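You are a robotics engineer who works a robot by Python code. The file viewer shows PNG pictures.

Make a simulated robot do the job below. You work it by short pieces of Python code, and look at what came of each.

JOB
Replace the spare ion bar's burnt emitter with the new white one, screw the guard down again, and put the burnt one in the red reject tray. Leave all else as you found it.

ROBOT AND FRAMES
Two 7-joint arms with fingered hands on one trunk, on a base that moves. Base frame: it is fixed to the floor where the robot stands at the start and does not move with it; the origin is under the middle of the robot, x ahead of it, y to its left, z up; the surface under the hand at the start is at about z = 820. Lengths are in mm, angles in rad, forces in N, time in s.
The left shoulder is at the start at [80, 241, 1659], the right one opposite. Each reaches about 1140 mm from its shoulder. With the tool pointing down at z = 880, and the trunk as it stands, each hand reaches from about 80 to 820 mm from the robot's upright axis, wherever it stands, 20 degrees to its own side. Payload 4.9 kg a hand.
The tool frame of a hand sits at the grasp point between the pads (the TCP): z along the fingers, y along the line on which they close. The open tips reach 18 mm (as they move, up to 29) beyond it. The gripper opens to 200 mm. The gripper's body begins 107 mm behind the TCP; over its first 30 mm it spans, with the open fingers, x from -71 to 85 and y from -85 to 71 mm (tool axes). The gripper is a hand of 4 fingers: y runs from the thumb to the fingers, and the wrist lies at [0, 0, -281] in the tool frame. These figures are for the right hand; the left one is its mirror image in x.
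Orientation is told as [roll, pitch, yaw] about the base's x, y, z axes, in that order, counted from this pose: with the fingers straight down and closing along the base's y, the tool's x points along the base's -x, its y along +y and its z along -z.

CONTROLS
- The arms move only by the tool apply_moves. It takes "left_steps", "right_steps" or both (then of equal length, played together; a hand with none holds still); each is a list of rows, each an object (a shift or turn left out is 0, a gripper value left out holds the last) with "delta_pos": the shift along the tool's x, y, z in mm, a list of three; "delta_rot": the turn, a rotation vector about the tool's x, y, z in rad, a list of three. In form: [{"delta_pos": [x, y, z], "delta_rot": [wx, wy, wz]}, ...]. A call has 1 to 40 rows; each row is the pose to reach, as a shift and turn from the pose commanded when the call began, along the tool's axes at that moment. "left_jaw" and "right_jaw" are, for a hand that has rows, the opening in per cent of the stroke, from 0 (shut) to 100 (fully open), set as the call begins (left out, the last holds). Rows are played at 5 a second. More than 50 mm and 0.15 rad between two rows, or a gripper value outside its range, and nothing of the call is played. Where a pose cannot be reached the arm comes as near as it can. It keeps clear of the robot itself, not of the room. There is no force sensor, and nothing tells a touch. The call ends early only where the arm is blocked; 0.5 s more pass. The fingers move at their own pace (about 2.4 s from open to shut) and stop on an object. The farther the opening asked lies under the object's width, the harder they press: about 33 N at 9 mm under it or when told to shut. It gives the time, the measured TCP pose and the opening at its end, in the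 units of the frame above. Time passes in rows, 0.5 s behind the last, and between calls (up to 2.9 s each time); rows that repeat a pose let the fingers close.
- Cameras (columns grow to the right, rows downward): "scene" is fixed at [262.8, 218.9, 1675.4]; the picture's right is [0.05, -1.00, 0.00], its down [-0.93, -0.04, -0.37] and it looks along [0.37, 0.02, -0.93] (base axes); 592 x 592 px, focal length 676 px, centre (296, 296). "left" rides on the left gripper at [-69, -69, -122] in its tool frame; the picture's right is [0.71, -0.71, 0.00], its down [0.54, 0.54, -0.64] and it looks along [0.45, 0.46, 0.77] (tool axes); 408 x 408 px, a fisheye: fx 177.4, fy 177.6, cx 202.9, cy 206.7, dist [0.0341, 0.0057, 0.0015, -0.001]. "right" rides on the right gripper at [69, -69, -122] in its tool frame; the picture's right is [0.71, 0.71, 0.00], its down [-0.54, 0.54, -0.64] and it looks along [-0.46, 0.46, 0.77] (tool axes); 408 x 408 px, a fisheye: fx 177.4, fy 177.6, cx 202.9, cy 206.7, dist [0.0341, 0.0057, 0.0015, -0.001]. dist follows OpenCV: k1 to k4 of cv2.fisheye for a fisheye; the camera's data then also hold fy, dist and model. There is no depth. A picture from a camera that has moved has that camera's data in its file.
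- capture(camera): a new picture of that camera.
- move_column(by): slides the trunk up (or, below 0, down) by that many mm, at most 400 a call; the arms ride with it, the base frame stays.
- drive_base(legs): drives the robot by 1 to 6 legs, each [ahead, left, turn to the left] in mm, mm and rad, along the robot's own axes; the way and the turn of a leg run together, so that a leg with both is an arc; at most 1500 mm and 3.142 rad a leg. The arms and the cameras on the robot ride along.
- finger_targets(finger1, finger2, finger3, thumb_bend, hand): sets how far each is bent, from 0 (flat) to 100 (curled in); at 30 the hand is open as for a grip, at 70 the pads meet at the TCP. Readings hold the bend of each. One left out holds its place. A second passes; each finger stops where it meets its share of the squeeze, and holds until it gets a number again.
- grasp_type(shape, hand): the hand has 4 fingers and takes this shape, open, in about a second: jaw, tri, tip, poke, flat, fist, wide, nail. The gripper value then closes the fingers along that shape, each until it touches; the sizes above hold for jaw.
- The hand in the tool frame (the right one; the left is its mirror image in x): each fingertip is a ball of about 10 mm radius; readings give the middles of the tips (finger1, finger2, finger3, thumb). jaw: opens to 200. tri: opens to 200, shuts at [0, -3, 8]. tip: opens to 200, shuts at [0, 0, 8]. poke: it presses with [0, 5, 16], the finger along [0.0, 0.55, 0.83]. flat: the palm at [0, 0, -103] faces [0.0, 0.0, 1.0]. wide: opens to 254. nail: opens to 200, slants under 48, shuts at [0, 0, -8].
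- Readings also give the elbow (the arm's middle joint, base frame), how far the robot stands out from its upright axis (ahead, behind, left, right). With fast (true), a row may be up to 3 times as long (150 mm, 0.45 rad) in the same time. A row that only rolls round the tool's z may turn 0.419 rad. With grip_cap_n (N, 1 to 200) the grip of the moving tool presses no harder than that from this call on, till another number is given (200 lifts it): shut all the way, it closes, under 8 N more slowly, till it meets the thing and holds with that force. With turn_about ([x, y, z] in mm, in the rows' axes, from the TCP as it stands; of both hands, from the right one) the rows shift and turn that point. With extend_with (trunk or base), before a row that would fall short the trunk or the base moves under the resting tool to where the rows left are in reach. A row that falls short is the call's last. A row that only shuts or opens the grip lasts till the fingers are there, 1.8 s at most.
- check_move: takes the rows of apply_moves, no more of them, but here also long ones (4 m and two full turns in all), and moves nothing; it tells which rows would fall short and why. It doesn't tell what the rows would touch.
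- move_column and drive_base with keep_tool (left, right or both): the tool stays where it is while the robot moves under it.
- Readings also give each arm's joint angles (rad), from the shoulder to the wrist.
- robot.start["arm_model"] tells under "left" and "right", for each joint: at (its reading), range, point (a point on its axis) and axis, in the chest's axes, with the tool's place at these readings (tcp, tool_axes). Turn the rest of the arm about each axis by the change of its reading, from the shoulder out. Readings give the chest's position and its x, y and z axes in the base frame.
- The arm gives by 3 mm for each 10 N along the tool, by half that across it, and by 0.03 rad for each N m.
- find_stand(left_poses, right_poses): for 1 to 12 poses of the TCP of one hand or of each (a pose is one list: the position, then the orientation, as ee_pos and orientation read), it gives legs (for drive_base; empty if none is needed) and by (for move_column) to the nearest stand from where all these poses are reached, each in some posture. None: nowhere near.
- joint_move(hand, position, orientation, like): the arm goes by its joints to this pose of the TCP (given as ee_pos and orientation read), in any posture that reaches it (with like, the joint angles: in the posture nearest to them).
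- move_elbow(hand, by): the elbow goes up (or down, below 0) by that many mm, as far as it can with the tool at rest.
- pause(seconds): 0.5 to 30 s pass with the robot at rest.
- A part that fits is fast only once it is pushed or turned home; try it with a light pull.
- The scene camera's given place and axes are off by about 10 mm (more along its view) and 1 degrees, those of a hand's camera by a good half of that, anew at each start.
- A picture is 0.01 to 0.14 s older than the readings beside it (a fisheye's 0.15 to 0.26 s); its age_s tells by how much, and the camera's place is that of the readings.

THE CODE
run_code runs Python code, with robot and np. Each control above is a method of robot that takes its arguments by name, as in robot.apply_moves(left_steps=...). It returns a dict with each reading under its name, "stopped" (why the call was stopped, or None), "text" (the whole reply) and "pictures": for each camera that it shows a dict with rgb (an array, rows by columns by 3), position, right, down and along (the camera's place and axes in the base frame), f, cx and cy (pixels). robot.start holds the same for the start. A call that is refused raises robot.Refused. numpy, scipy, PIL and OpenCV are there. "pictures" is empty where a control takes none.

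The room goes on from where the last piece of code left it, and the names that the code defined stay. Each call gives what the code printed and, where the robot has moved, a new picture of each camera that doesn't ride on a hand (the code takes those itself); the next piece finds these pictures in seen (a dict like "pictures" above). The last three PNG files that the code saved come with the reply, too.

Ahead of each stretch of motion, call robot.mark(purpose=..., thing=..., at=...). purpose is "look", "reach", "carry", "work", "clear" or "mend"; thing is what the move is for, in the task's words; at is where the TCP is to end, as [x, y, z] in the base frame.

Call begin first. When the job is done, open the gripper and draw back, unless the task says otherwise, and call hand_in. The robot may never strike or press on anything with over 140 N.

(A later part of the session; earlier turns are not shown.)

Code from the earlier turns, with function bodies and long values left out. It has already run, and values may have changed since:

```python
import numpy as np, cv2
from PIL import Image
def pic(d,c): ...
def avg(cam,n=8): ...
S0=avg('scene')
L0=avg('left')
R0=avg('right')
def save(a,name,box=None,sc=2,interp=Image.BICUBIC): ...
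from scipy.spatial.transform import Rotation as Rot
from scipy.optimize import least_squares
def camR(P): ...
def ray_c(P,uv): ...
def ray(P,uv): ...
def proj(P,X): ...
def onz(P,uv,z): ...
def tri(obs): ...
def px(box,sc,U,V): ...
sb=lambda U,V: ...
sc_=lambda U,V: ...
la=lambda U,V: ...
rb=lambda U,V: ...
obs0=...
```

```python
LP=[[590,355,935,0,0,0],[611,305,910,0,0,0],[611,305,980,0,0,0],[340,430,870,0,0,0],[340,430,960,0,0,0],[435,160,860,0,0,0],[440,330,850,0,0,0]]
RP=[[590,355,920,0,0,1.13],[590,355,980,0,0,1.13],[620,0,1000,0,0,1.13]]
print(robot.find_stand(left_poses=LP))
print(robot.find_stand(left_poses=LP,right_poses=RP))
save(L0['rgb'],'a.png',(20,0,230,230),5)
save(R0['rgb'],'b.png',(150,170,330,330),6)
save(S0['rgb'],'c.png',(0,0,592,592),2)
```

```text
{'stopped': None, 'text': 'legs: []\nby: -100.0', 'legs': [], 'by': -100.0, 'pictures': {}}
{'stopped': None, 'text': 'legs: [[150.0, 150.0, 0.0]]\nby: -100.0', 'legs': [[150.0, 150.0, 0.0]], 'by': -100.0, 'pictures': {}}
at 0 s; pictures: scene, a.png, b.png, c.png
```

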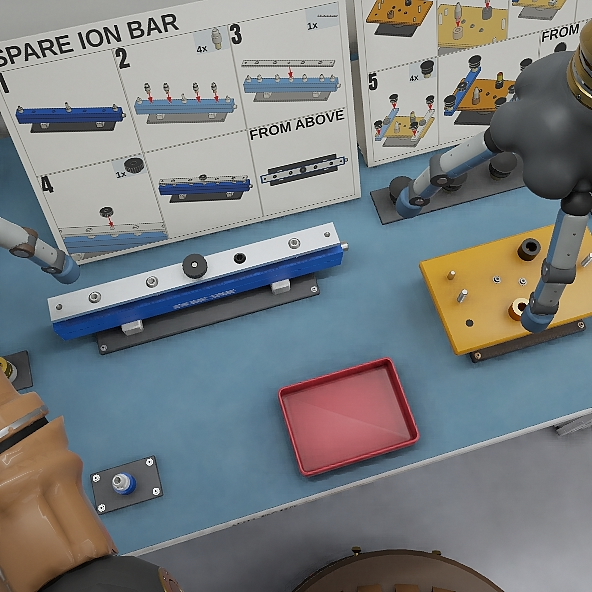

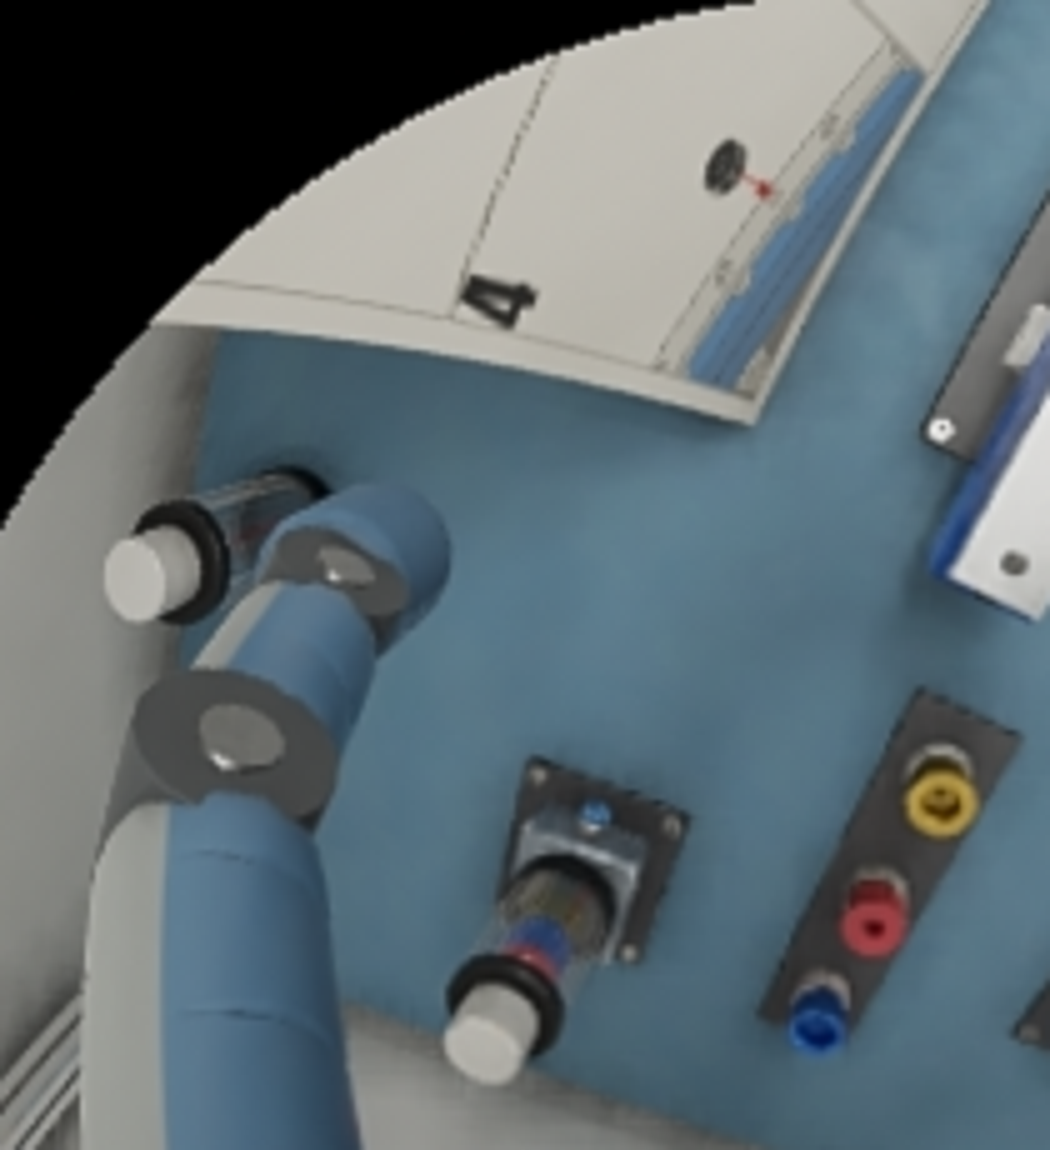

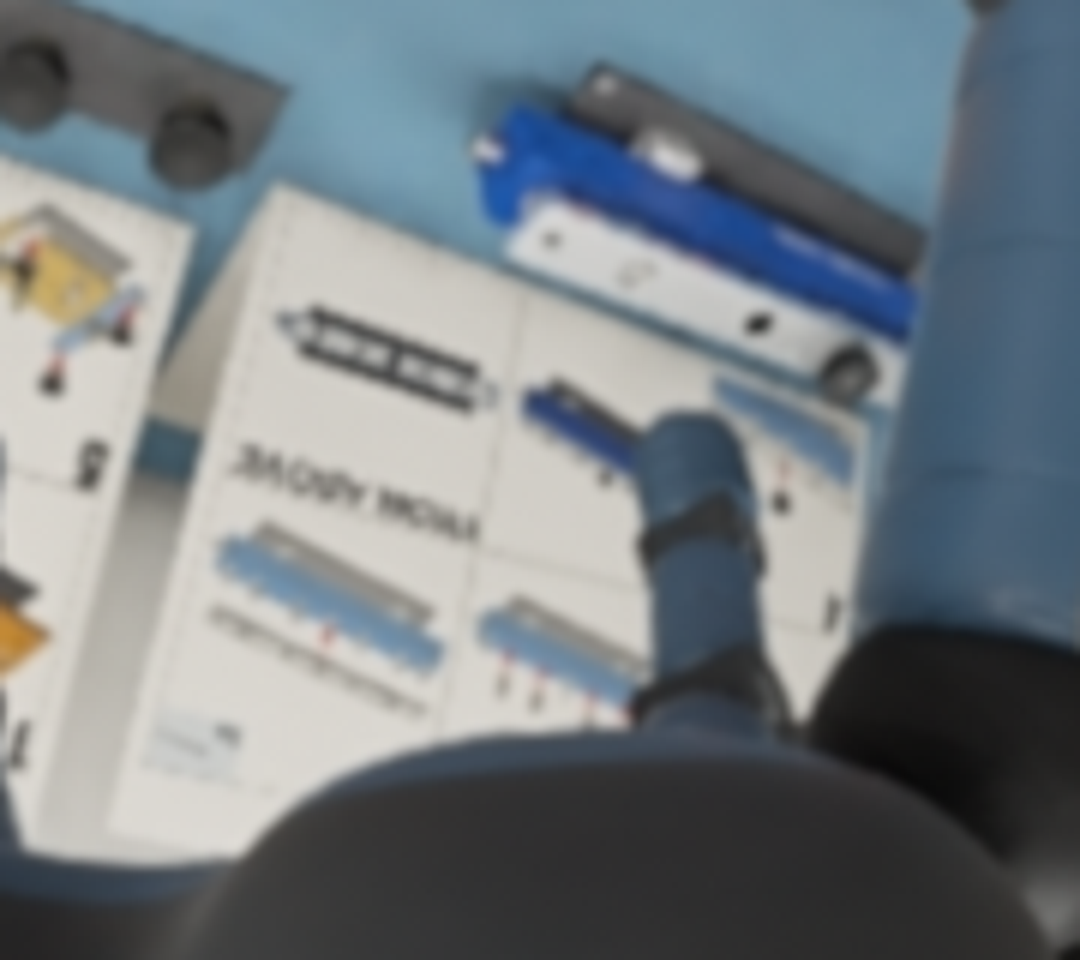

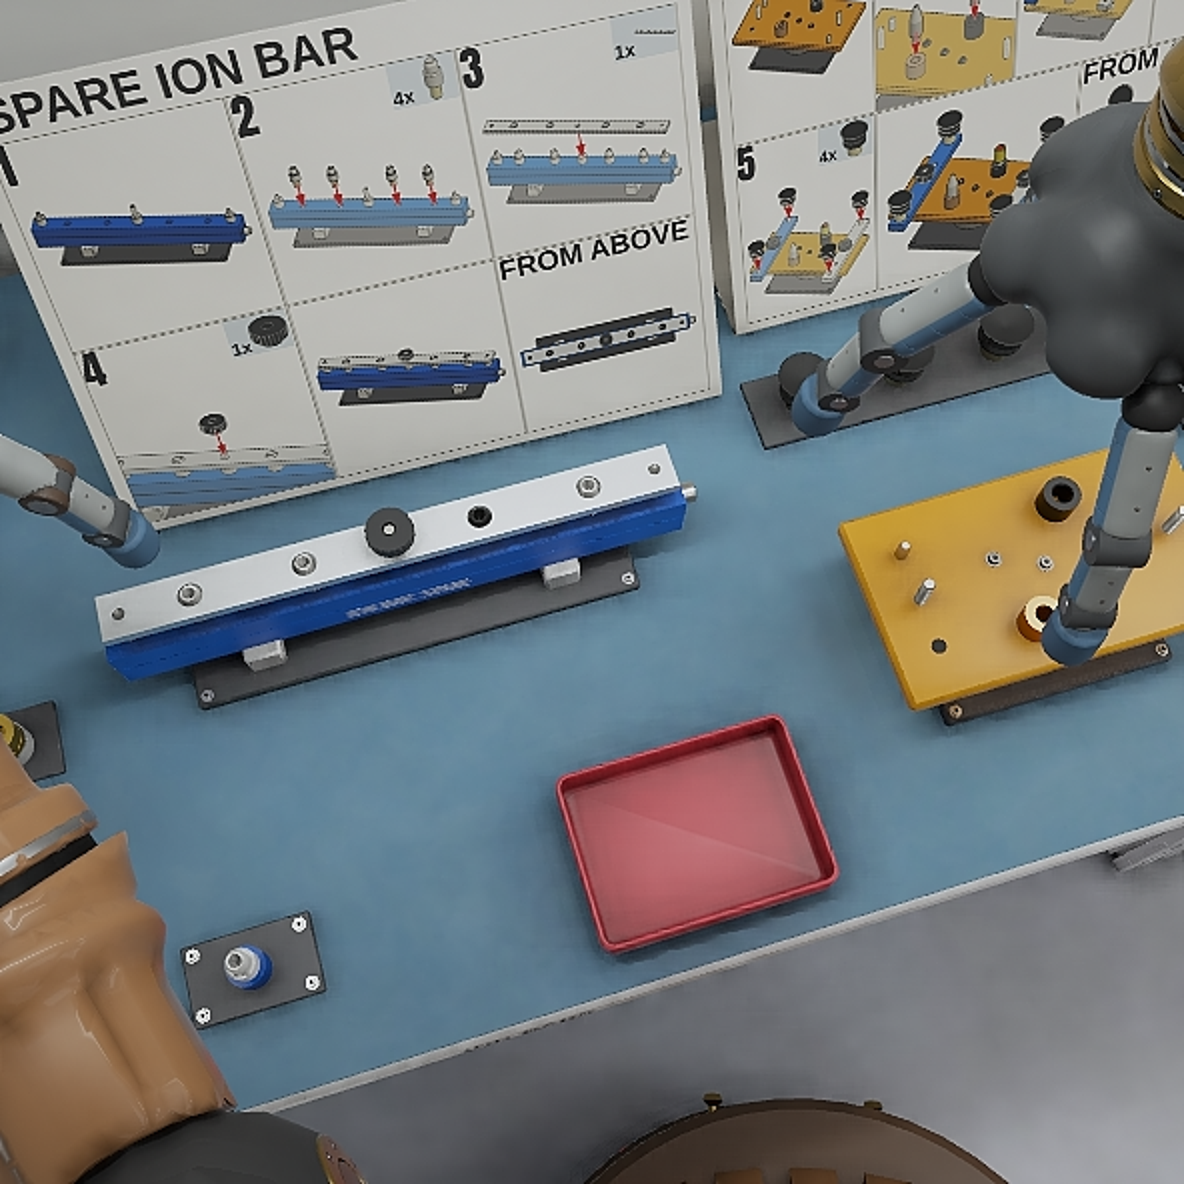

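```python
s2=lambda U,V:px((0,0),2,U,V); l5=lambda U,V:px((20,0),5,U,V); r6=lambda U,V:px((150,170),6,U,V)
bo={'bR':[(S0,s2(721,396)),(R0,r6(279,184))],
'mid2':[(S0,s2(493,260)),(R0,r6(478,550))],
'1x':[(S0,s2(625,51)),(R0,r6(228,738))],
'4':[(S0,sc_(223,219)),(L0,l5(452,317))],
'nutpic':[(S0,sc_(639,432)),(L0,l5(725,168))],
'arrow':[(S0,s2(581,147)),(R0,r6(328,634))]}
a=np.radians(19.7); nn=np.array([np.cos(a),np.sin(a),0]); tt=np.array([-np.sin(a),np.cos(a),0])
for k,v in bo.items():
    X,e=tri(v); print(k,X,e,'n,t',X@nn,X@tt)
print('nut n,t',np.array([590,355,0])@nn,np.array([590,355,0])@tt)
print('tube base',onz(L0,l5(580,880),850), 'cap ray',[onz(L0,l5(487,1042),z) for z in (930,960,1000)])
AM=robot.start['arm_model']
def fk(hand,q):
    m=AM[hand]; R=np.eye(3); t=np.zeros(3); pts=[]
    for i in range(7):
        p=np.array(m['point'][i]); ax=np.array(m['axis'][i]); ax=ax/np.linalg.norm(ax)
        pts.append(R@p+t)
        Ri=Rot.from_rotvec(ax*(q[i]-m['at'][i])).as_matrix()
        t=R@(p-Ri@p)+t; R=R@Ri
    return R@np.array(m['tcp'])+t, R@np.array(m['tool_axes']).T, pts
R_DOWN=np.diag([-1.,1,-1])
def oriR(o): return Rot.from_euler('xyz',o).as_matrix()@R_DOWN
def ik(hand,p,yaw,base,chestz,q0=None):
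    Rb=Rot.from_euler('z',base[2]).as_matrix(); c=np.array([base[0],base[1],chestz])+Rb@np.array([6,0,0])
    pl=Rb.T@(np.array(p)-c); Rl=Rb.T@oriR([0,0,yaw]); rg=np.array(AM[hand]['range'])
    q0=np.array(AM[hand]['at']) if q0 is None else q0
    def f(q):
        t,R,_=fk(hand,q); return np.r_[t-pl,200*Rot.from_matrix(R@Rl.T).as_rotvec(),3*(q[2]-q0[2])]
    r=least_squares(f,np.clip(q0,rg[:,0]+1e-3,rg[:,1]-1e-3),bounds=(rg[:,0],rg[:,1]))
    return r.x,np.linalg.norm(r.fun[:6]),Rb@fk(hand,r.x)[2][3]+c
for base,cz in [((0,0,0),1450),((0,0,0),1500),((0,0,0.35),1560),((-20,130,0.35),1560),((-20,150,0.35),1600),((0,100,0.35),1600)]:
    print(base,cz)
    for h,p in [('right',[590,355,912]),('right',[590,355,980]),('right',[560,0,1000]),('left',[590,355,925]),('left',[590,355,1050]),('left',[340,430,860]),('left',[340,430,980]),('left',[435,160,850]),('left',[435,160,950])]:
        q,e,el=ik(h,p,0.35 if h=='left' else 1.13,base,cz); print('  ',h,p,q,round(e,1),el)
```

```text
bR [759.58 148.78 810.61] [2.5, 2.5] n,t 765.2737661731946 -115.97964946957347
mid2 [780.68 308.46 937.4 ] [2.2, 2.2] n,t 838.9641245635581 27.244223120596004
1x [ 867.89  228.42 1033.41] [1.7, 1.7] n,t 894.0920638932455 -77.50977296727885
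4 [673.54 542.59 987.72] [2.3, 2.3] n,t 817.0238106895933 283.7827293820666
nutpic [674.31 482.59 904.82] [2.1, 2.1] n,t 797.5165871872194 227.0353552695817
arrow [832.81 254.16 984.8 ] [3.6, 3.6] n,t 869.7480405097485 -41.449017375127646
nut n,t 675.1364381792965 135.33584093865502
tube base [564.23 730.73 850.  ] cap ray [array([561.33, 763.33, 930.  ]), array([564.87, 730.86, 960.  ]), array([ 569.59,  687.58, 1000.  ])]
(0, 0, 0) 1450
   right [590, 355, 912] [-0.77  0.89 -0.24  0.78  0.19 -1.65 -1.76] 0.0 [ 340.41   23.63 1199.74]
   right [590, 355, 980] [-0.76  0.9  -0.24  0.91  0.2  -1.8  -1.74] 0.0 [ 346.86   23.24 1206.2 ]
   right [560, 0, 1000] [ 0.45  0.75 -1.3   1.91  0.81 -2.01 -1.53] 0.1 [ 381.12 -343.58 1131.95]
   left [590, 355, 925] [ 1.16  0.49 -1.21  1.87  0.51 -2.01  2.16] 0.1 [ 206.95  427.91 1063.82]
   left [590, 355, 1050] [ 1.17  0.89 -1.34  2.    0.99 -2.01  2.53] 0.1 [ 256.35  547.71 1176.88]
   left [340, 430, 860] [ 0.47 -0.26  0.14  2.25  0.04 -2.    1.33] 0.0 [  13.76  211.02 1007.45]
   left [340, 430, 980] [-1.21 -1.15  1.15  2.44  0.99 -1.64  2.5 ] 0.0 [ -24.41  628.18 1253.71]
   left [435, 160, 850] [-0.38 -0.17  0.14  2.15  0.03 -1.98  2.17] 0.0 [  52.38  256.88 1002.9 ]
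   left [435, 160, 950] [ 1.69 -1.15 -1.15  2.31 -0.99 -1.57  0.97] 0.0 [ 166.59 -155.63 1253.16]
(0, 0, 0) 1500
   right [590, 355, 912] [-0.79  0.9  -0.24  0.62  0.19 -1.52 -1.77] 0.0 [ 338.89   30.84 1256.05]
   right [590, 355, 980] [-0.77  0.89 -0.24  0.82  0.19 -1.69 -1.75] 0.0 [ 341.71   22.75 1250.16]
   right [560, 0, 1000] [ 0.43  0.59 -1.22  1.86  0.61 -2.01 -1.69] 0.1 [ 333.96 -316.81 1136.76]
   left [590, 355, 925] [ 0.1   0.2   0.14  1.8  -0.03 -2.    1.67] 0.0 [ 209.66  258.19 1071.16]
   left [590, 355, 1050] [ 1.18  0.75 -1.34  1.96  0.83 -2.01  2.42] 0.1 [ 236.54  513.04 1181.65]
   left [340, 430, 860] [ 0.46 -0.29  0.14  2.15  0.04 -1.87  1.34] 0.0 [   0.68  205.29 1060.  ]
   left [340, 430, 980] [-0.82 -0.59  1.1   2.37  0.57 -2.01  1.99] 0.1 [ -49.52  433.53 1117.64]
   left [435, 160, 850] [-0.38 -0.2   0.14  2.05  0.03 -1.86  2.18] 0.0 [  40.24  262.03 1054.07]
   left [435, 160, 950] [ 1.23 -0.45 -1.16  2.23 -0.45 -2.01  1.61] 0.1 [  57.96   58.55 1089.82]
(0, 0, 0.35) 1560
   right [590, 355, 912] [-0.44  0.61 -0.24  1.    0.14 -1.61 -1.71] 0.0 [ 358.15   11.89 1218.6 ]
   right [590, 355, 980] [-0.42  0.62 -0.24  1.16  0.14 -1.77 -1.7 ] 0.0 [ 362.08   10.67 1220.16]
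   right [560, 0, 1000] [ 0.14  0.02 -0.26  2.05  0.   -2.01 -2.23] 13.6 [ 204.09 -179.99 1113.71]
   left [590, 355, 925] [-0.28  0.35  0.14  1.44 -0.05 -1.79  1.71] 0.0 [ 186.69  271.46 1155.75]
   left [590, 355, 1050] [ 0.38  0.53 -0.77  1.64  0.4  -2.01  2.07] 0.2 [ 201.71  397.43 1190.49]
   left [340, 430, 860] [-0.03 -0.15  0.14  1.89  0.02 -1.74  1.47] 0.0 [ -32.61  249.7  1112.43]
   left [340, 430, 980] [-1.13 -0.24  1.1   2.13  0.24 -2.01  1.72] 0.3 [ -41.27  340.76 1122.01]
   left [435, 160, 850] [-0.7  -0.01  0.14  1.72  0.01 -1.71  2.13] 0.0 [  29.56  246.17 1113.12]
   left [435, 160, 950] [-0.69  0.02  0.14  1.93 -0.   -1.95  2.13] 0.0 [  44.96  240.84 1114.72]
(-20, 130, 0.35) 1560
   right [590, 355, 912] [-0.24  0.39 -0.24  1.36  0.09 -1.74 -1.87] 0.0 [ 307.3    52.81 1162.6 ]
   right [590, 355, 980] [-0.23  0.42 -0.24  1.49  0.1  -1.9  -1.86] 0.0 [ 316.19   57.39 1167.96]
   right [560, 0, 1000] [ 1.87 -0.33 -1.46  2.08 -0.37 -2.01 -2.93] 2.5 [ 173.67   73.36 1136.25]
   left [590, 355, 925] [-0.49  0.38  0.14  1.4  -0.05 -1.78  1.93] 0.0 [ 177.53  358.98 1161.22]
   left [590, 355, 1050] [ 0.08  0.53 -0.67  1.6   0.35 -2.01  2.24] 0.2 [ 214.83  464.56 1191.13]
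   left [340, 430, 860] [-0.39 -0.2   0.14  1.93  0.03 -1.73  1.83] 0.0 [ -72.11  390.14 1114.08]
   left [340, 430, 980] [ 0.87 -0.26 -0.94  2.17 -0.23 -2.01  1.52] 0.5 [ -24.51  286.59 1121.79]
   left [435, 160, 850] [-0.92  0.13  0.14  1.57 -0.01 -1.69  2.36] 0.0 [  58.99  335.09 1122.28]
   left [435, 160, 950] [-0.92  0.16  0.14  1.77 -0.02 -1.93  2.35] 0.0 [  70.45  327.76 1125.51]
(-20, 150, 0.35) 1600
   right [590, 355, 912] [-0.21  0.35 -0.24  1.32  0.08 -1.66 -1.9 ] 0.0 [ 297.71   60.54 1195.08]
   right [590, 355, 980] [-0.2   0.37 -0.24  1.46  0.09 -1.82 -1.9 ] 0.0 [ 302.88   62.22 1197.62]
   right [560, 0, 1000] [ 0.48 -0.03 -0.24  2.01 -0.01 -1.99 -2.59] 0.0 [ 168.07  -43.66 1151.94]
   left [590, 355, 925] [-0.52  0.38  0.14  1.31 -0.05 -1.68  1.96] 0.0 [ 175.55  373.18 1200.59]
   left [590, 355, 1050] [-0.53  0.42  0.14  1.54 -0.06 -1.97  1.95] 0.0 [ 193.22  369.   1210.33]
   left [340, 430, 860] [-0.45 -0.2   0.14  1.84  0.03 -1.64  1.88] 0.0 [ -74.32  413.14 1154.38]
   left [340, 430, 980] [-0.43 -0.17  0.14  2.1   0.03 -1.93  1.88] 0.0 [ -60.24  411.31 1153.04]
   left [435, 160, 850] [-0.95  0.15  0.14  1.44 -0.02 -1.59  2.39] 0.0 [  66.06  346.64 1164.7 ]
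   left [435, 160, 950] [-0.96  0.16  0.14  1.67 -0.02 -1.83  2.39] 0.0 [  69.05  344.27 1165.65]
(0, 100, 0.35) 1600
   right [590, 355, 912] [-0.3   0.41 -0.24  1.24  0.1  -1.64 -1.82] 0.0 [ 323.62   37.17 1205.81]
   right [590, 355, 980] [-0.29  0.41 -0.24  1.39  0.1  -1.8  -1.81] 0.0 [ 327.66   37.94 1207.8 ]
   right [560, 0, 1000] [ 0.36 -0.05 -0.24  2.04 -0.02 -1.99 -2.47] 0.0 [ 176.28  -90.23 1151.4 ]
   left [590, 355, 925] [-0.45  0.32  0.14  1.38 -0.04 -1.71  1.88] 0.0 [ 175.65  340.52 1190.33]
   left [590, 355, 1050] [-0.45  0.38  0.14  1.62 -0.05 -1.99  1.87] 0.0 [ 196.52  337.79 1200.31]
   left [340, 430, 860] [-0.31 -0.23  0.14  1.86  0.03 -1.63  1.74] 0.0 [ -67.88  355.59 1155.91]
   left [340, 430, 980] [-0.29 -0.2   0.14  2.13  0.03 -1.93  1.74] 0.0 [ -54.01  355.5  1154.21]
   left [435, 160, 850] [-0.89  0.06  0.14  1.55 -0.   -1.61  2.33] 0.0 [  54.52  323.29 1156.69]
   left [435, 160, 950] [-0.89  0.07  0.14  1.78 -0.01 -1.85  2.32] 0.0 [  59.44  320.36 1157.59]
at 0 s; pictures: none, as the robot has not moved
```

```python
CMD={h:[np.array(robot.start[h+'_ee_pos'],float),0.0] for h in ('left','right')}   # commanded position, yaw
LAST=[robot.start]; LOG=[]
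def rows_for(h,poses):
    p0,y0=CMD[h]; R0=oriR([0,0,y0])
    return [{'delta_pos':[float(v) for v in R0.T@(np.array(p,float)-p0)],'delta_rot':[0.,0.,float(-(y-y0))]} for p,y in poses]
def seg(a,b,step=40,rstep=0.145,n=None,ease=False):
    (p0,y0),(p1,y1)=a,b; p0=np.array(p0,float);p1=np.array(p1,float)
    if n is None: n=int(max(1,np.ceil(np.linalg.norm(p1-p0)/step-1e-6),np.ceil(abs(y1-y0)/rstep-1e-6)))
    s=np.arange(1,n+1)/n
    return [(p0+(p1-p0)*u,y0+(y1-y0)*u) for u in s]
def path(h,*wps):
    cur=(CMD[h][0],CMD[h][1]); out=[]
    for w in wps:
        kw=w[2] if len(w)>2 else {}
        out+=seg(cur,(w[0],w[1]),**kw); cur=out[-1]
    return out
def show(r,hs=('left',)):
    for h in hs:
        print(h,'t',r['time'],'pos',r[h+'_ee_pos'],'ori',r[h+'_orientation'],'err',np.array(r[h+'_ee_pos'])-CMD[h][0],'dyaw',round((r[h+'_orientation'][2]-CMD[h][1]+np.pi)%(2*np.pi)-np.pi,3),'open',r[h+'_opening'],'\n   q',r[h+'_joint angles'],'tips',r[h+'_fingertips'],'bend',r[h+'_bend'])
    if r['stopped']: print('STOPPED',r['stopped'],r['text'])
def go(left=None,right=None,quiet=False,**kw):
    if left and right:
        n=max(len(left),len(right)); left=left+[left[-1]]*(n-len(left)); right=right+[right[-1]]*(n-len(right))
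    a={}
    if left: a['left_steps']=rows_for('left',left)
    if right: a['right_steps']=rows_for('right',right)
    r=robot.apply_moves(**a,**kw)
    if left: CMD['left']=[np.array(left[-1][0],float),left[-1][1]]
    if right: CMD['right']=[np.array(right[-1][0],float),right[-1][1]]
    LAST[0]=r; LOG.append(r)
    if not quiet or r['stopped']: show(r,[h for h,v in (('left',left),('right',right)) if v])
    return r
IM={'S0':S0,'L0':L0,'R0':R0}
for k in IM: IM[k]['rd']=robot.start
def snap(name,cam,n=6):
    P=avg(cam,n); P['rd']=LAST[0]; IM[name]=P; return P
robot.mark(purpose='reach',thing='thumb nut of the guard',at=[590,355,930])
r=go(left=path('left',([560,440,1020],-1.5)),left_jaw=27)
print(r['text']); print(r['pictures'].keys())
L1=snap('L1','left'); S1=snap('S1','scene')
save(L1['rgb'],'a.png',None,3)
```

```text
left t 3.4 pos [560.5, 438.3, 1021.4] ori [-0.003, 0.003, -1.498] err [ 0.5 -1.7  1.4] dyaw 0.002 open 53.6 
   q [0.469, 0.148, -0.089, 1.717, 0.012, -1.866, -0.304] tips [[-36.6, -0.6, 8.1], [0.8, 36.9, 8.7], [36.9, 0.2, 7.7], [0.1, -36.9, 8.0]] bend [59.0, 59.0, 59.0, 59.0]
time: 3.4
left_ee_pos: [560.5, 438.3, 1021.4]
left_orientation: [-0.003, 0.003, -1.498]
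left_opening: 53.6
left_shape: jaw
left_bend: [59.0, 59.0, 59.0, 59.0]
left_fingertips: [[-36.6, -0.6, 8.1], [0.8, 36.9, 8.7], [36.9, 0.2, 7.7], [0.1, -36.9, 8.0]]
left_joint angles: [0.469, 0.148, -0.089, 1.717, 0.012, -1.866, -0.304]
left_elbow: [181.0, 287.6, 1220.1]
right_ee_pos: [587.3, 5.8, 1099.0]
right_orientation: [-0.002, 0.002, -0.001]
right_opening: 200.1
right_shape: jaw
right_bend: [30.0, 30.0, 30.0, 30.0]
right_fingertips: [[108.7, 0.3, 8.2], [0.3, 109.1, 7.9], [-109.1, 0.8, 8.2], [1.0, -110.0, 8.2]]
right_joint angles: [-0.255, 0.3, -0.244, 1.719, 0.077, -2.009, -1.049]
right_elbow: [243.7, -187.6, 1243.1]
left joints allow a turn about the tool's z of: [2.793, -3.316]
trunk travel left (down, up): [-677.0, 163.0]
robot x, y, heading: [-0.2, 2.1, -0.004]
stands out: [708.0, 300.0, 526.0, 334.0]
chest position: [4.8, 2.5, 1658.4]
chest axes: [[1.0, 0.0, -0.0034], [0.0, 1.0, -0.0012], [0.0034, 0.0012, 1.0]]
dict_keys([])
at 3 s; pictures: scene, a.png
```

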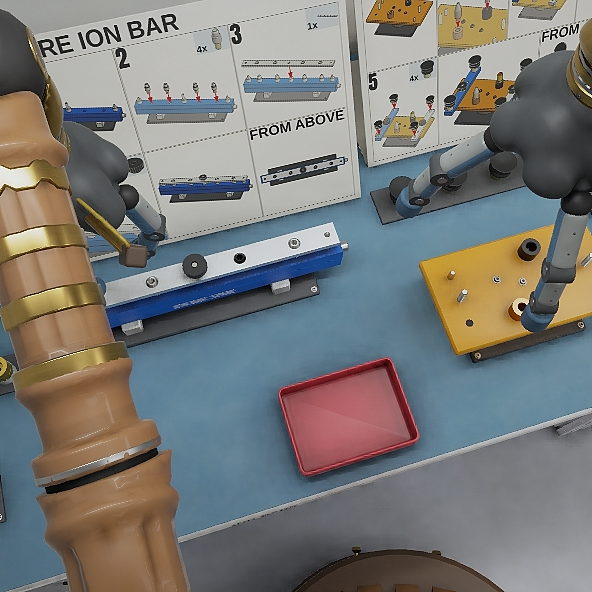

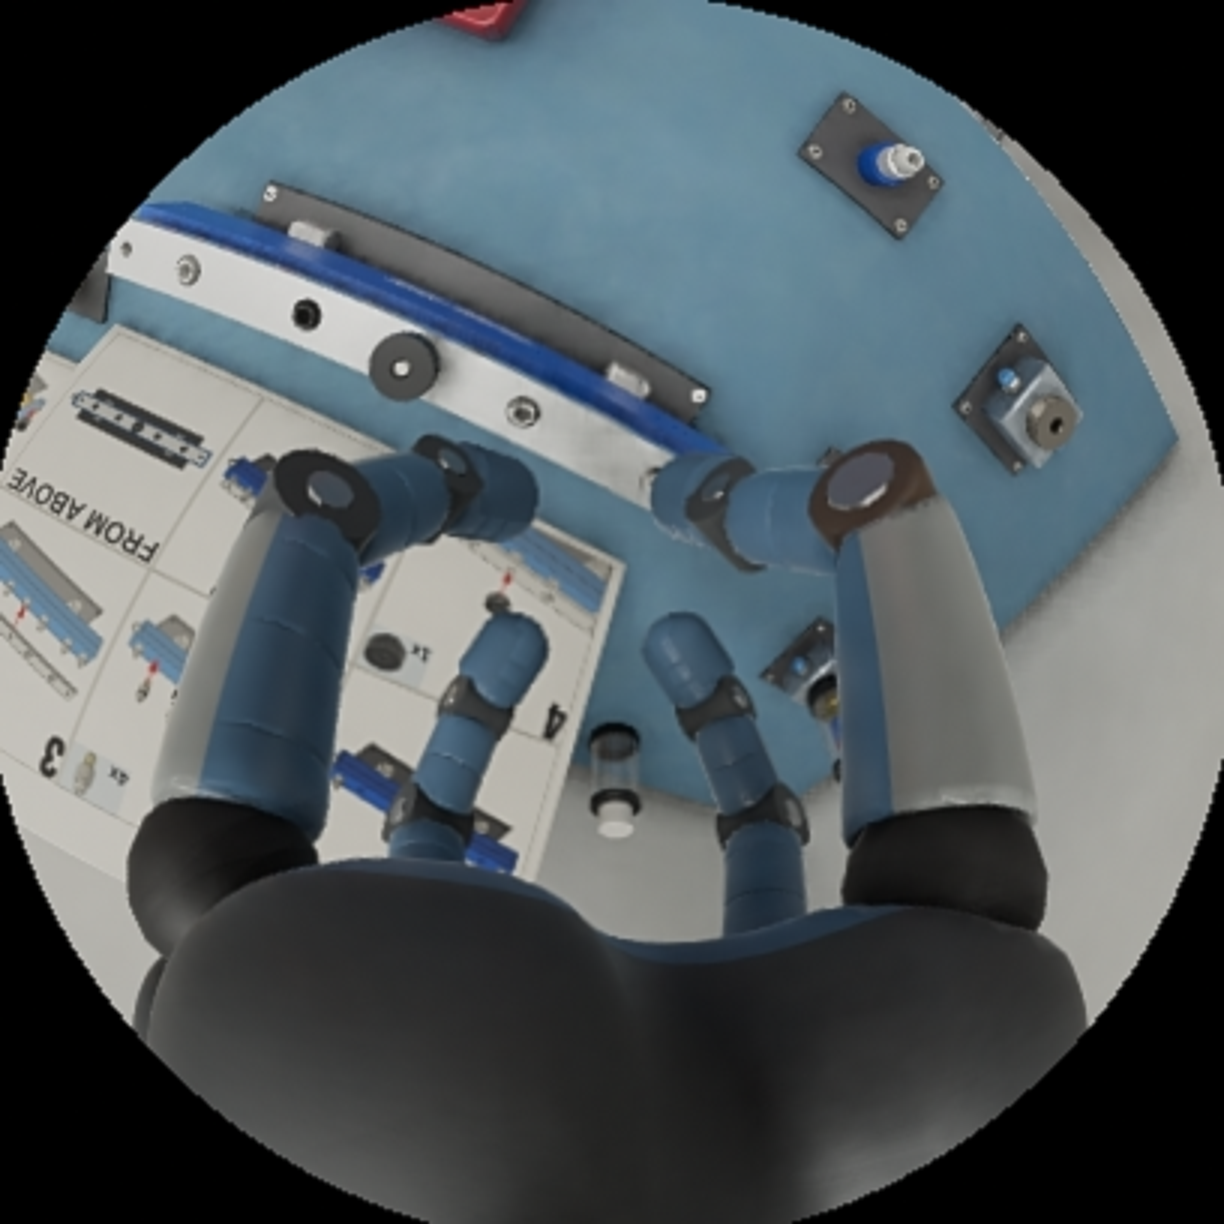

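```python
r=go(left=path('left',([582,385,985],-2.85)))
L2=snap('L2','left'); S2=snap('S2','scene')
save(L2['rgb'],'a.png',None,3)
```

```text
left t 5.9 pos [580.1, 383.6, 985.8] ori [0.002, -0.005, -2.853] err [-1.9 -1.4  0.8] dyaw -0.003 open 53.4 
   q [0.48, 0.147, -0.229, 1.641, 0.037, -1.782, -1.529] tips [[-36.6, -0.6, 8.1], [0.8, 36.9, 8.7], [36.9, 0.2, 7.7], [0.1, -36.9, 8.0]] bend [59.0, 59.0, 59.0, 59.0]
at 6 s; pictures: scene, a.png
```

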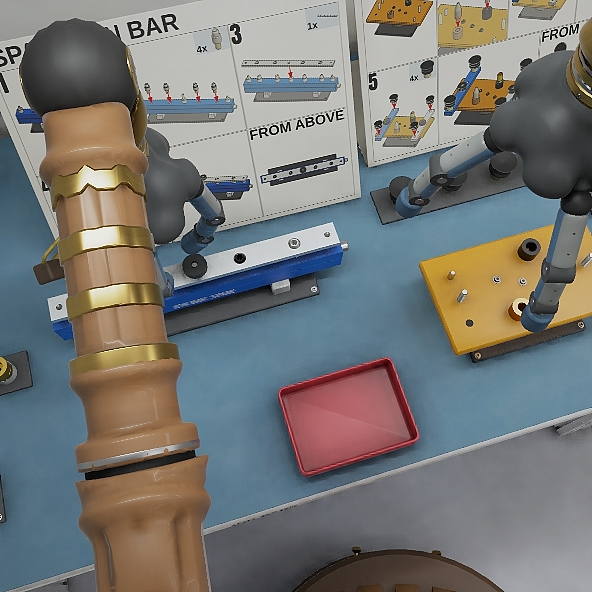

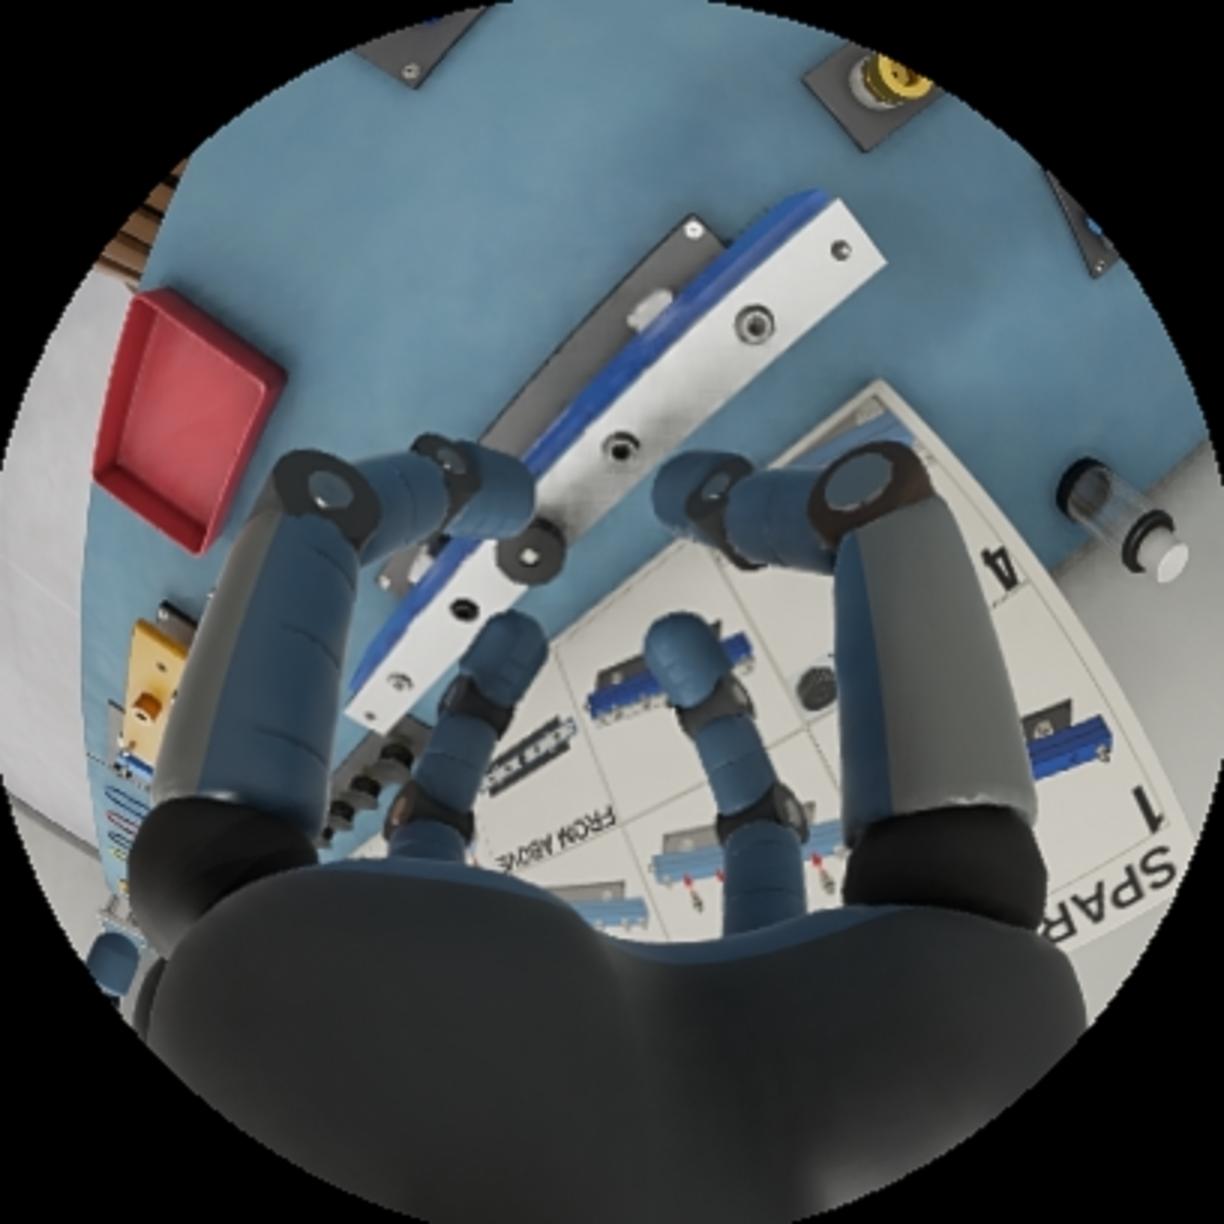

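```python
f3=lambda U,V:px((0,0),3,U,V); c12=lambda U,V:px((80,445),12,U,V)
OBS={
'pinL':{'S0':sc_(354,1001),'L0':la(262,902),'L2':f3(841,250)},
'e1':{'S0':sc_(566,939),'L0':la(380,695),'L2':f3(757,326)},
'e2':{'S0':sc_(909,845),'L0':la(581,363),'L1':f3(522,413),'L2':f3(620,450)},
'cLfar':{'S0':sc_(286,954),'L0':la(156,920),'L2':f3(888,262)},
'cLnear':{'S0':sc_(308,1087),'L0':la(300,995),'L2':f3(838,197)},
'nut':{'S0':sb(326,358),'R0':rb(818,735),'L1':f3(401,369),'L2':f3(528,556)},
'e3':{'S0':sb(599,314),'R0':rb(664,640),'L1':f3(304,315),'L2':f3(463,611)},
'e4':{'S0':sb(926,225),'R0':rb(458,558),'L1':f3(185,270),'L2':f3(398,684)},
'pinR':{'S0':sb(1122,176),'R0':rb(319,499),'L1':f3(125,249),'L2':f3(370,716)},
'scrR':{'S0':sb(1044,505),'R0':rb(408,240),'L1':f3(271,192),'L2':f3(385,581)},
'scrL':{'S0':sc_(622,1247),'L1':f3(699,396),'L2':f3(693,230)},
'h1':{'S0':c12(833,205),'L1':f3(815,151),'L2':f3(410,71)},
'h2':{'S0':c12(912,553),'L1':f3(848,104)},
'h3':{'S0':c12(258,755),'L1':f3(934,182)},
'h4':{'S0':c12(192,398),'L1':f3(901,226)},
'new':{'S0':c12(447,422),'L1':f3(913,159)},
'bR':{'S0':s2(721,396),'R0':r6(279,184),'L1':f3(117,324)},
'bL':{'L0':l5(753,424),'L1':f3(626,563),'L2':f3(879,379)},
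'mid2':{'S0':s2(493,260),'R0':r6(478,550),'L1':f3(150,570),'L2':f3(622,825)},
'4':{'S0':sc_(223,219),'L0':l5(452,317),'L2':f3(1021,592)},
'nutpic':{'S0':sc_(639,432),'L0':l5(725,168),'L1':f3(498,603)},
'nuticon':{'S0':sc_(804,152),'L1':f3(385,651),'L2':f3(817,689)},
}
def camof(n): return {'S':'scene','L':'left','R':'right'}[n[0]]
def adj(P,d,e=None):
    Q=dict(P); R=camR(P); p=np.array(P['position'],float)
    if e is not None:   # per-view error of the tool pose (base axes, about the TCP)
        Re=Rot.from_rotvec(e[3:6]).as_matrix(); c=e[6:9]; p=c+Re@(p-c)+e[:3]; R=Re@R
    Q['position']=p+R@d[:3]; R=R@Rot.from_rotvec(d[3:6]).as_matrix()
    Q['right'],Q['down'],Q['along']=R[:,0],R[:,1],R[:,2]; return Q
CAL={c:np.zeros(6) for c in ('scene','left','right')}; VE={}; PT={}
def view(n):
    c=camof(n); e=None
    if c!='scene' and n in VE: e=np.r_[VE[n],IM[n]['rd'][c+'_ee_pos']]
    return adj(IM[n],CAL[c],e)
def BA(sp=0.4,sr=0.0015,spx=0.35,verbose=True,extra=None):
    names=[k for k in OBS if len(OBS[k])>1]; vs=sorted({v for k in names for v in OBS[k]}); hv=[v for v in vs if v[0]!='S']
    for k in names:
        if k not in PT: PT[k]=tri([(view(v),uv) for v,uv in OBS[k].items()])[0]
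    x0=np.r_[CAL['scene'],CAL['left'],CAL['right'],np.concatenate([VE.get(v,np.zeros(6)) for v in hv]),np.concatenate([PT[k] for k in names])]
    idx={v:[i for i,k in enumerate(names) if v in OBS[k]] for v in vs}; uv={v:np.array([OBS[names[i]][v] for i in idx[v]]) for v in vs}
    def unpack(x):
        CAL['scene'],CAL['left'],CAL['right']=x[:6],x[6:12],x[12:18]
        for j,v in enumerate(hv): VE[v]=x[18+6*j:24+6*j]
        X=x[18+6*len(hv):].reshape(-1,3)
        for k,p in zip(names,X): PT[k]=p
        return X
    def f(x):
        X=unpack(x); o=[((np.atleast_2d(proj(view(v),X[idx[v]]))-uv[v])/(spx*(1.5 if v[0]=='R' else 1))).ravel() for v in vs]
        o+=[x[:3]/10,x[3:6]/0.017,x[6:9]/5,x[9:12]/0.01,x[12:15]/5,x[15:18]/0.01]
        o+=[np.r_[VE[v][:3]/sp,VE[v][3:]/sr] for v in hv]
        if extra: o.append(extra())
        return np.concatenate(o)
    r=least_squares(f,x0,loss='soft_l1',f_scale=2,x_scale='jac',max_nfev=40); X=unpack(r.x)
    cov=np.linalg.pinv(r.jac.T@r.jac); sd=np.sqrt(np.diag(cov))
    if verbose:
        for i,c in enumerate(CAL): print(c,CAL[c][:3],CAL[c][3:]*1000,'sd',sd[6*i:6*i+3],sd[6*i+3:6*i+6]*1000)
        for v in vs:
            e=np.linalg.norm(np.atleast_2d(proj(view(v),X[idx[v]]))-uv[v],axis=1)
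            print(v,len(e),'rms',round(np.sqrt((e**2).mean()),2),'bad',[(names[idx[v][i]],round(e[i],1)) for i in np.where(e>1)[0]], (VE[v][:3],VE[v][3:]*1000) if v in VE else '')
        for i,k in enumerate(names):
            if not k.startswith('_'): print(k,PT[k],'sd',sd[18+6*len(hv)+3*i:21+6*len(hv)+3*i])
BA()
```

```text
scene [10.03 15.81  4.53] [13.65  0.63 -1.44] sd [4.27 4.43 4.74] [4.91 5.03 5.12]
left [3.66 1.73 0.88] [-0.72 10.7  -6.92] sd [0.82 2.56 2.99] [2.76 4.12 4.7 ]
right [-2.11  0.77 -1.47] [ 0.51 -3.89 -3.19] sd [3.61 3.7  3.69] [7.32 7.05 6.14]
L0 8 rms 0.45 bad [('4', np.float64(1.0))] (array([0.17, 0.03, 0.04]), array([ 0.17, -0.47, -1.67]))
L1 17 rms 0.27 bad [] (array([-0.23,  0.17, -0.55]), array([ 0.7 ,  0.8 , -0.99]))
L2 16 rms 0.91 bad [('4', np.float64(3.4))] (array([ 0.06, -0.16,  0.48]), array([-0.57,  0.08,  5.38]))
R0 7 rms 0.17 bad [] (array([ 0.01, -0.01,  0.01]), array([-0.08, -0.05,  0.02]))
S0 21 rms 0.23 bad [] 
pinL [533.01 506.4  909.89] sd [0.52 0.59 4.43]
e1 [547.7  465.74 911.82] sd [0.5  0.47 4.4 ]
e2 [570.79 399.23 912.18] sd [0.63 0.57 4.35]
cLfar [543.26 523.09 908.05] sd [0.6  0.69 4.46]
cLnear [514.75 512.88 908.51] sd [0.52 0.62 4.43]
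nut [589.56 347.25 924.7 ] sd [0.91 0.85 4.31]
e3 [608.29 294.58 910.66] sd [1.15 1.15 4.36]
e4 [631.62 228.23 911.74] sd [1.48 1.55 4.35]
pinR [645.88 188.04 910.59] sd [1.69 1.8  4.37]
scrR [606.62 200.76 824.57] sd [1.59 1.74 4.8 ]
scrL [510.49 471.3  825.66] sd [0.59 0.8  5.2 ]
h1 [368.55 393.52 820.69] sd [1.14 1.06 4.71]
h2 [334.58 380.98 821.21] sd [1.36 1.25 4.93]
h3 [312.02 443.84 821.65] sd [1.43 1.37 4.98]
h4 [346.19 456.22 821.02] sd [1.22 1.26 5.03]
new [340.31 418.65 863.41] sd [1.21 1.18 4.71]
bR [753.8  139.51 821.73] sd [2.68 2.44 5.16]
bL [623.85 539.93 821.33] sd [1.23 1.18 5.31]
mid2 [774.41 297.   944.07] sd [2.12 1.71 4.4 ]
4 [689.02 549.13 948.75] sd [1.76 1.47 4.91]
nutpic [679.59 479.13 881.69] sd [1.32 1.04 4.71]
nuticon [722.83 437.64 929.86] sd [1.86 1.24 4.55]
at 6 s; pictures: none, as the robot has not moved
```

```python
del OBS['4']['L2']
BA(verbose=False)
def toolpose(rd,h): return np.array(rd[h+'_ee_pos'],float), oriR(rd[h+'_orientation'])
def vtool(n):
    h=camof(n); p,R=toolpose(IM[n]['rd'],h)
    if n in VE: p=p+VE[n][:3]; R=Rot.from_rotvec(VE[n][3:]).as_matrix()@R
    return p,R
def sphere(P,c,r):
    d=c-np.array(P['position']); D=np.linalg.norm(d); d/=D; a=np.cross(d,[0.3,0.5,0.8]);a/=np.linalg.norm(a);b=np.cross(d,a)
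    th=np.linspace(0,2*np.pi,60); rr=r/np.sqrt(1-(r/D)**2)
    return c+rr*(np.outer(np.cos(th),a)+np.outer(np.sin(th),b))
def circ(c,r,n=60):
    th=np.linspace(0,2*np.pi,n); return np.array(c)+r*np.c_[np.cos(th),np.sin(th),0*th]
def over(n,curves,box,sc,name=None,P=None,gain=1.0):
    P=P or view(n); im=Image.fromarray(np.clip(255*(np.clip(P['rgb'],0,255)/255)**(1/gain),0,255).astype(np.uint8)).crop(box); im=np.array(im.resize((int(im.width*sc),int(im.height*sc)),Image.BICUBIC))
    cols=[(255,0,0),(0,255,0),(255,255,0),(255,0,255),(0,255,255),(255,128,0)]
    for i,c in enumerate(curves):
        u=(np.atleast_2d(proj(P,c))+0.5-np.array(box[:2]))*sc-0.5
        if len(u)==1: cv2.drawMarker(im,tuple(int(round(v)) for v in u[0]),cols[i%6],cv2.MARKER_CROSS,12,1)
        else: cv2.polylines(im,[np.round(u*16).astype(np.int32)],False,cols[i%6],1,cv2.LINE_AA,4)
    if name: Image.fromarray(im).save(name)
    return im
def tipcurves(n,r=10):
    p,R=vtool(n); return [sphere(view(n),p+R@np.array(t),r) for t in IM[n]['rd'][camof(n)+'_fingertips']]
over('L1',tipcurves('L1'),(130,130,270,260),9,'a.png')
over('L0',tipcurves('L0'),(60,80,340,290),5,'b.png')
print(PT['nut'],CAL)
```

```text
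[589.22 347.31 925.89] {'scene': array([10.33, 13.61,  5.93,  0.01, -0.  , -0.  ]), 'left': array([ 3.28,  2.46,  0.88,  0.  ,  0.01, -0.01]), 'right': array([-1.58,  1.27, -0.71,  0.  , -0.  , -0.  ])}
at 6 s; pictures: a.png, b.png
```

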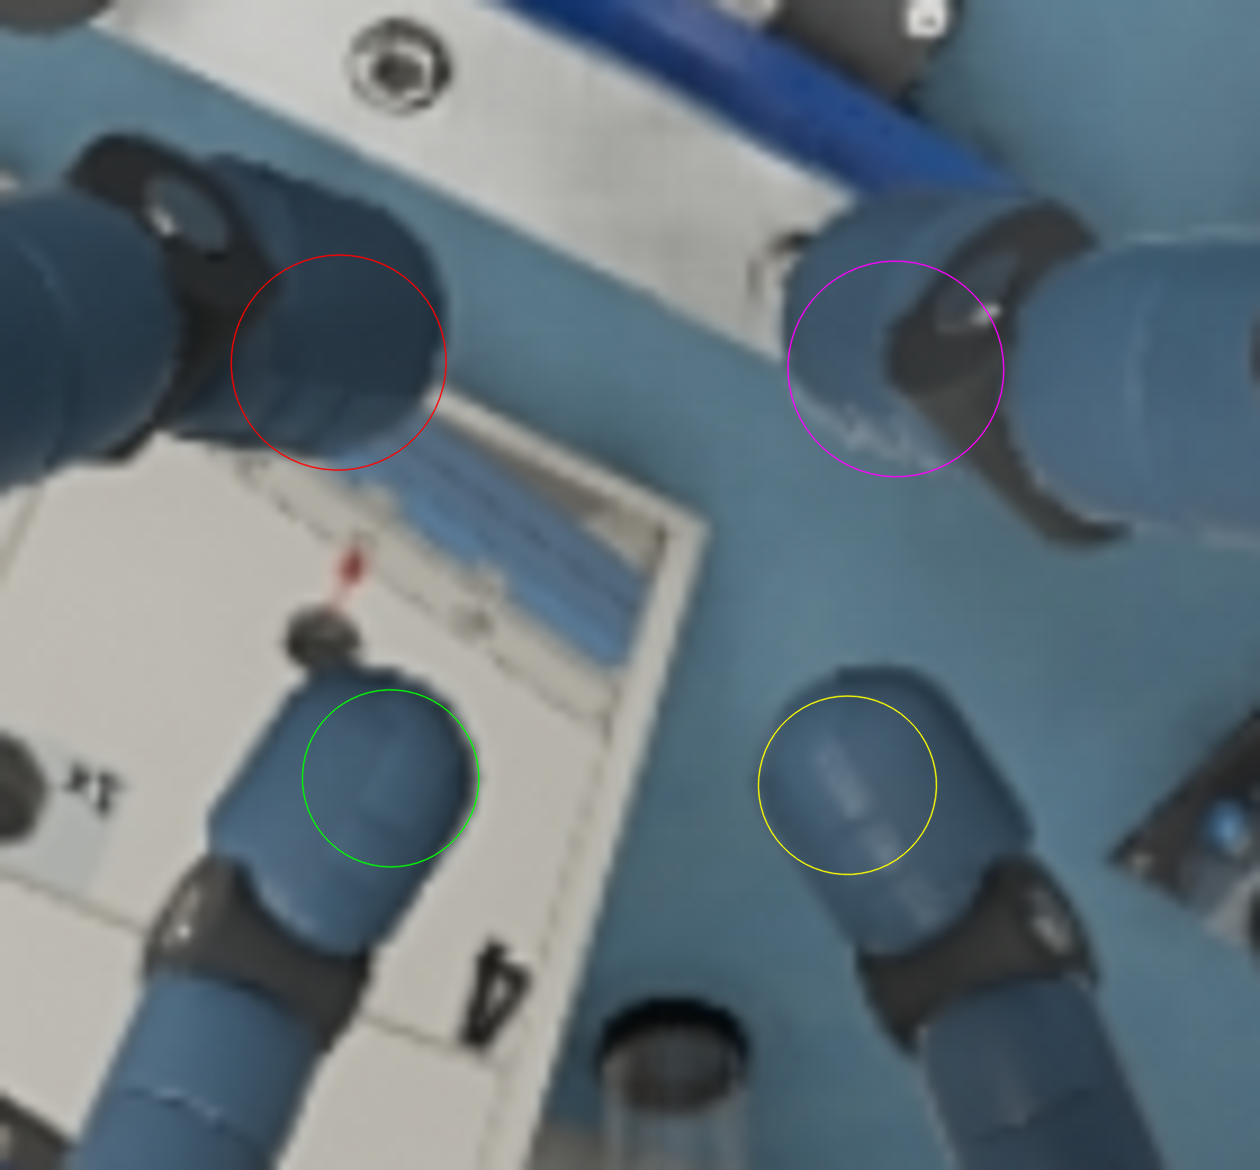

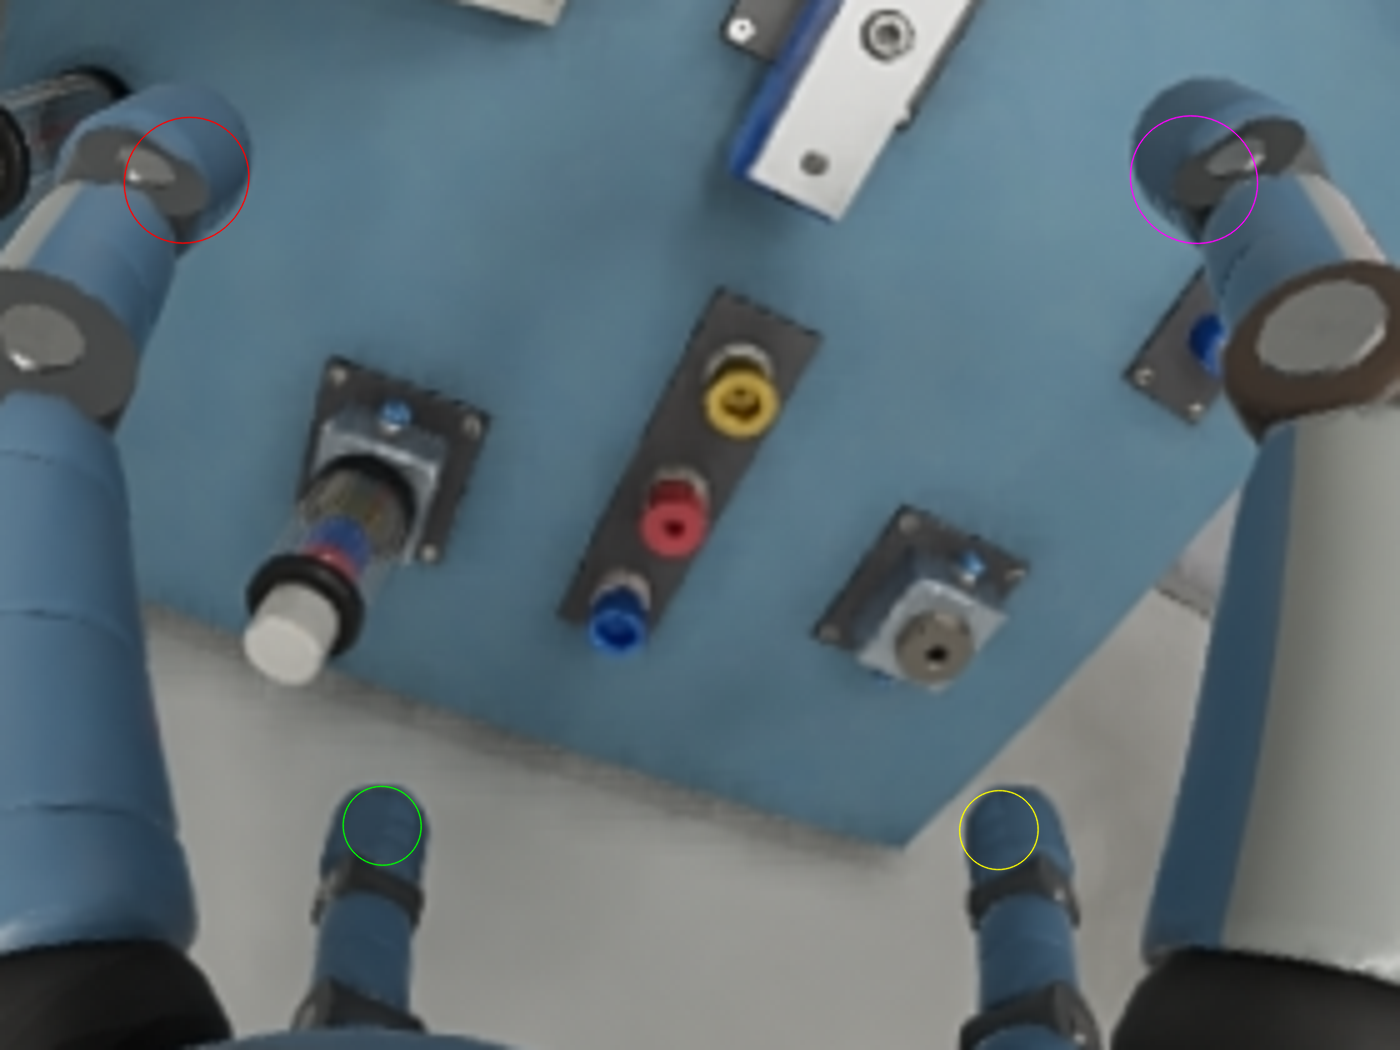

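```python
r=go(left=path('left',([589.3,347.3,960],-4.2)))
L3=snap('L3','left'); S3=snap('S3','scene'); R3=snap('R3','right')
save(L3['rgb'],'a.png',None,3)
over('L3',[PT[k] for k in ('nut','e1','e2','e3','e4','pinR','pinL')]+[circ(PT['nut'],15)],(130,100,270,240),9,'b.png')
```

```text
left t 8.5 pos [589.1, 344.8, 961.6] ori [0.003, 0.001, 2.079] err [-0.2 -2.5  1.6] dyaw -0.004 open 53.4 
   q [0.517, 0.143, -0.358, 1.593, 0.052, -1.724, -2.787] tips [[-36.6, -0.6, 8.1], [0.8, 36.9, 8.7], [36.9, 0.2, 7.7], [0.1, -36.9, 8.0]] bend [59.0, 59.0, 59.0, 59.0]
at 9 s; pictures: scene, a.png, b.png
```

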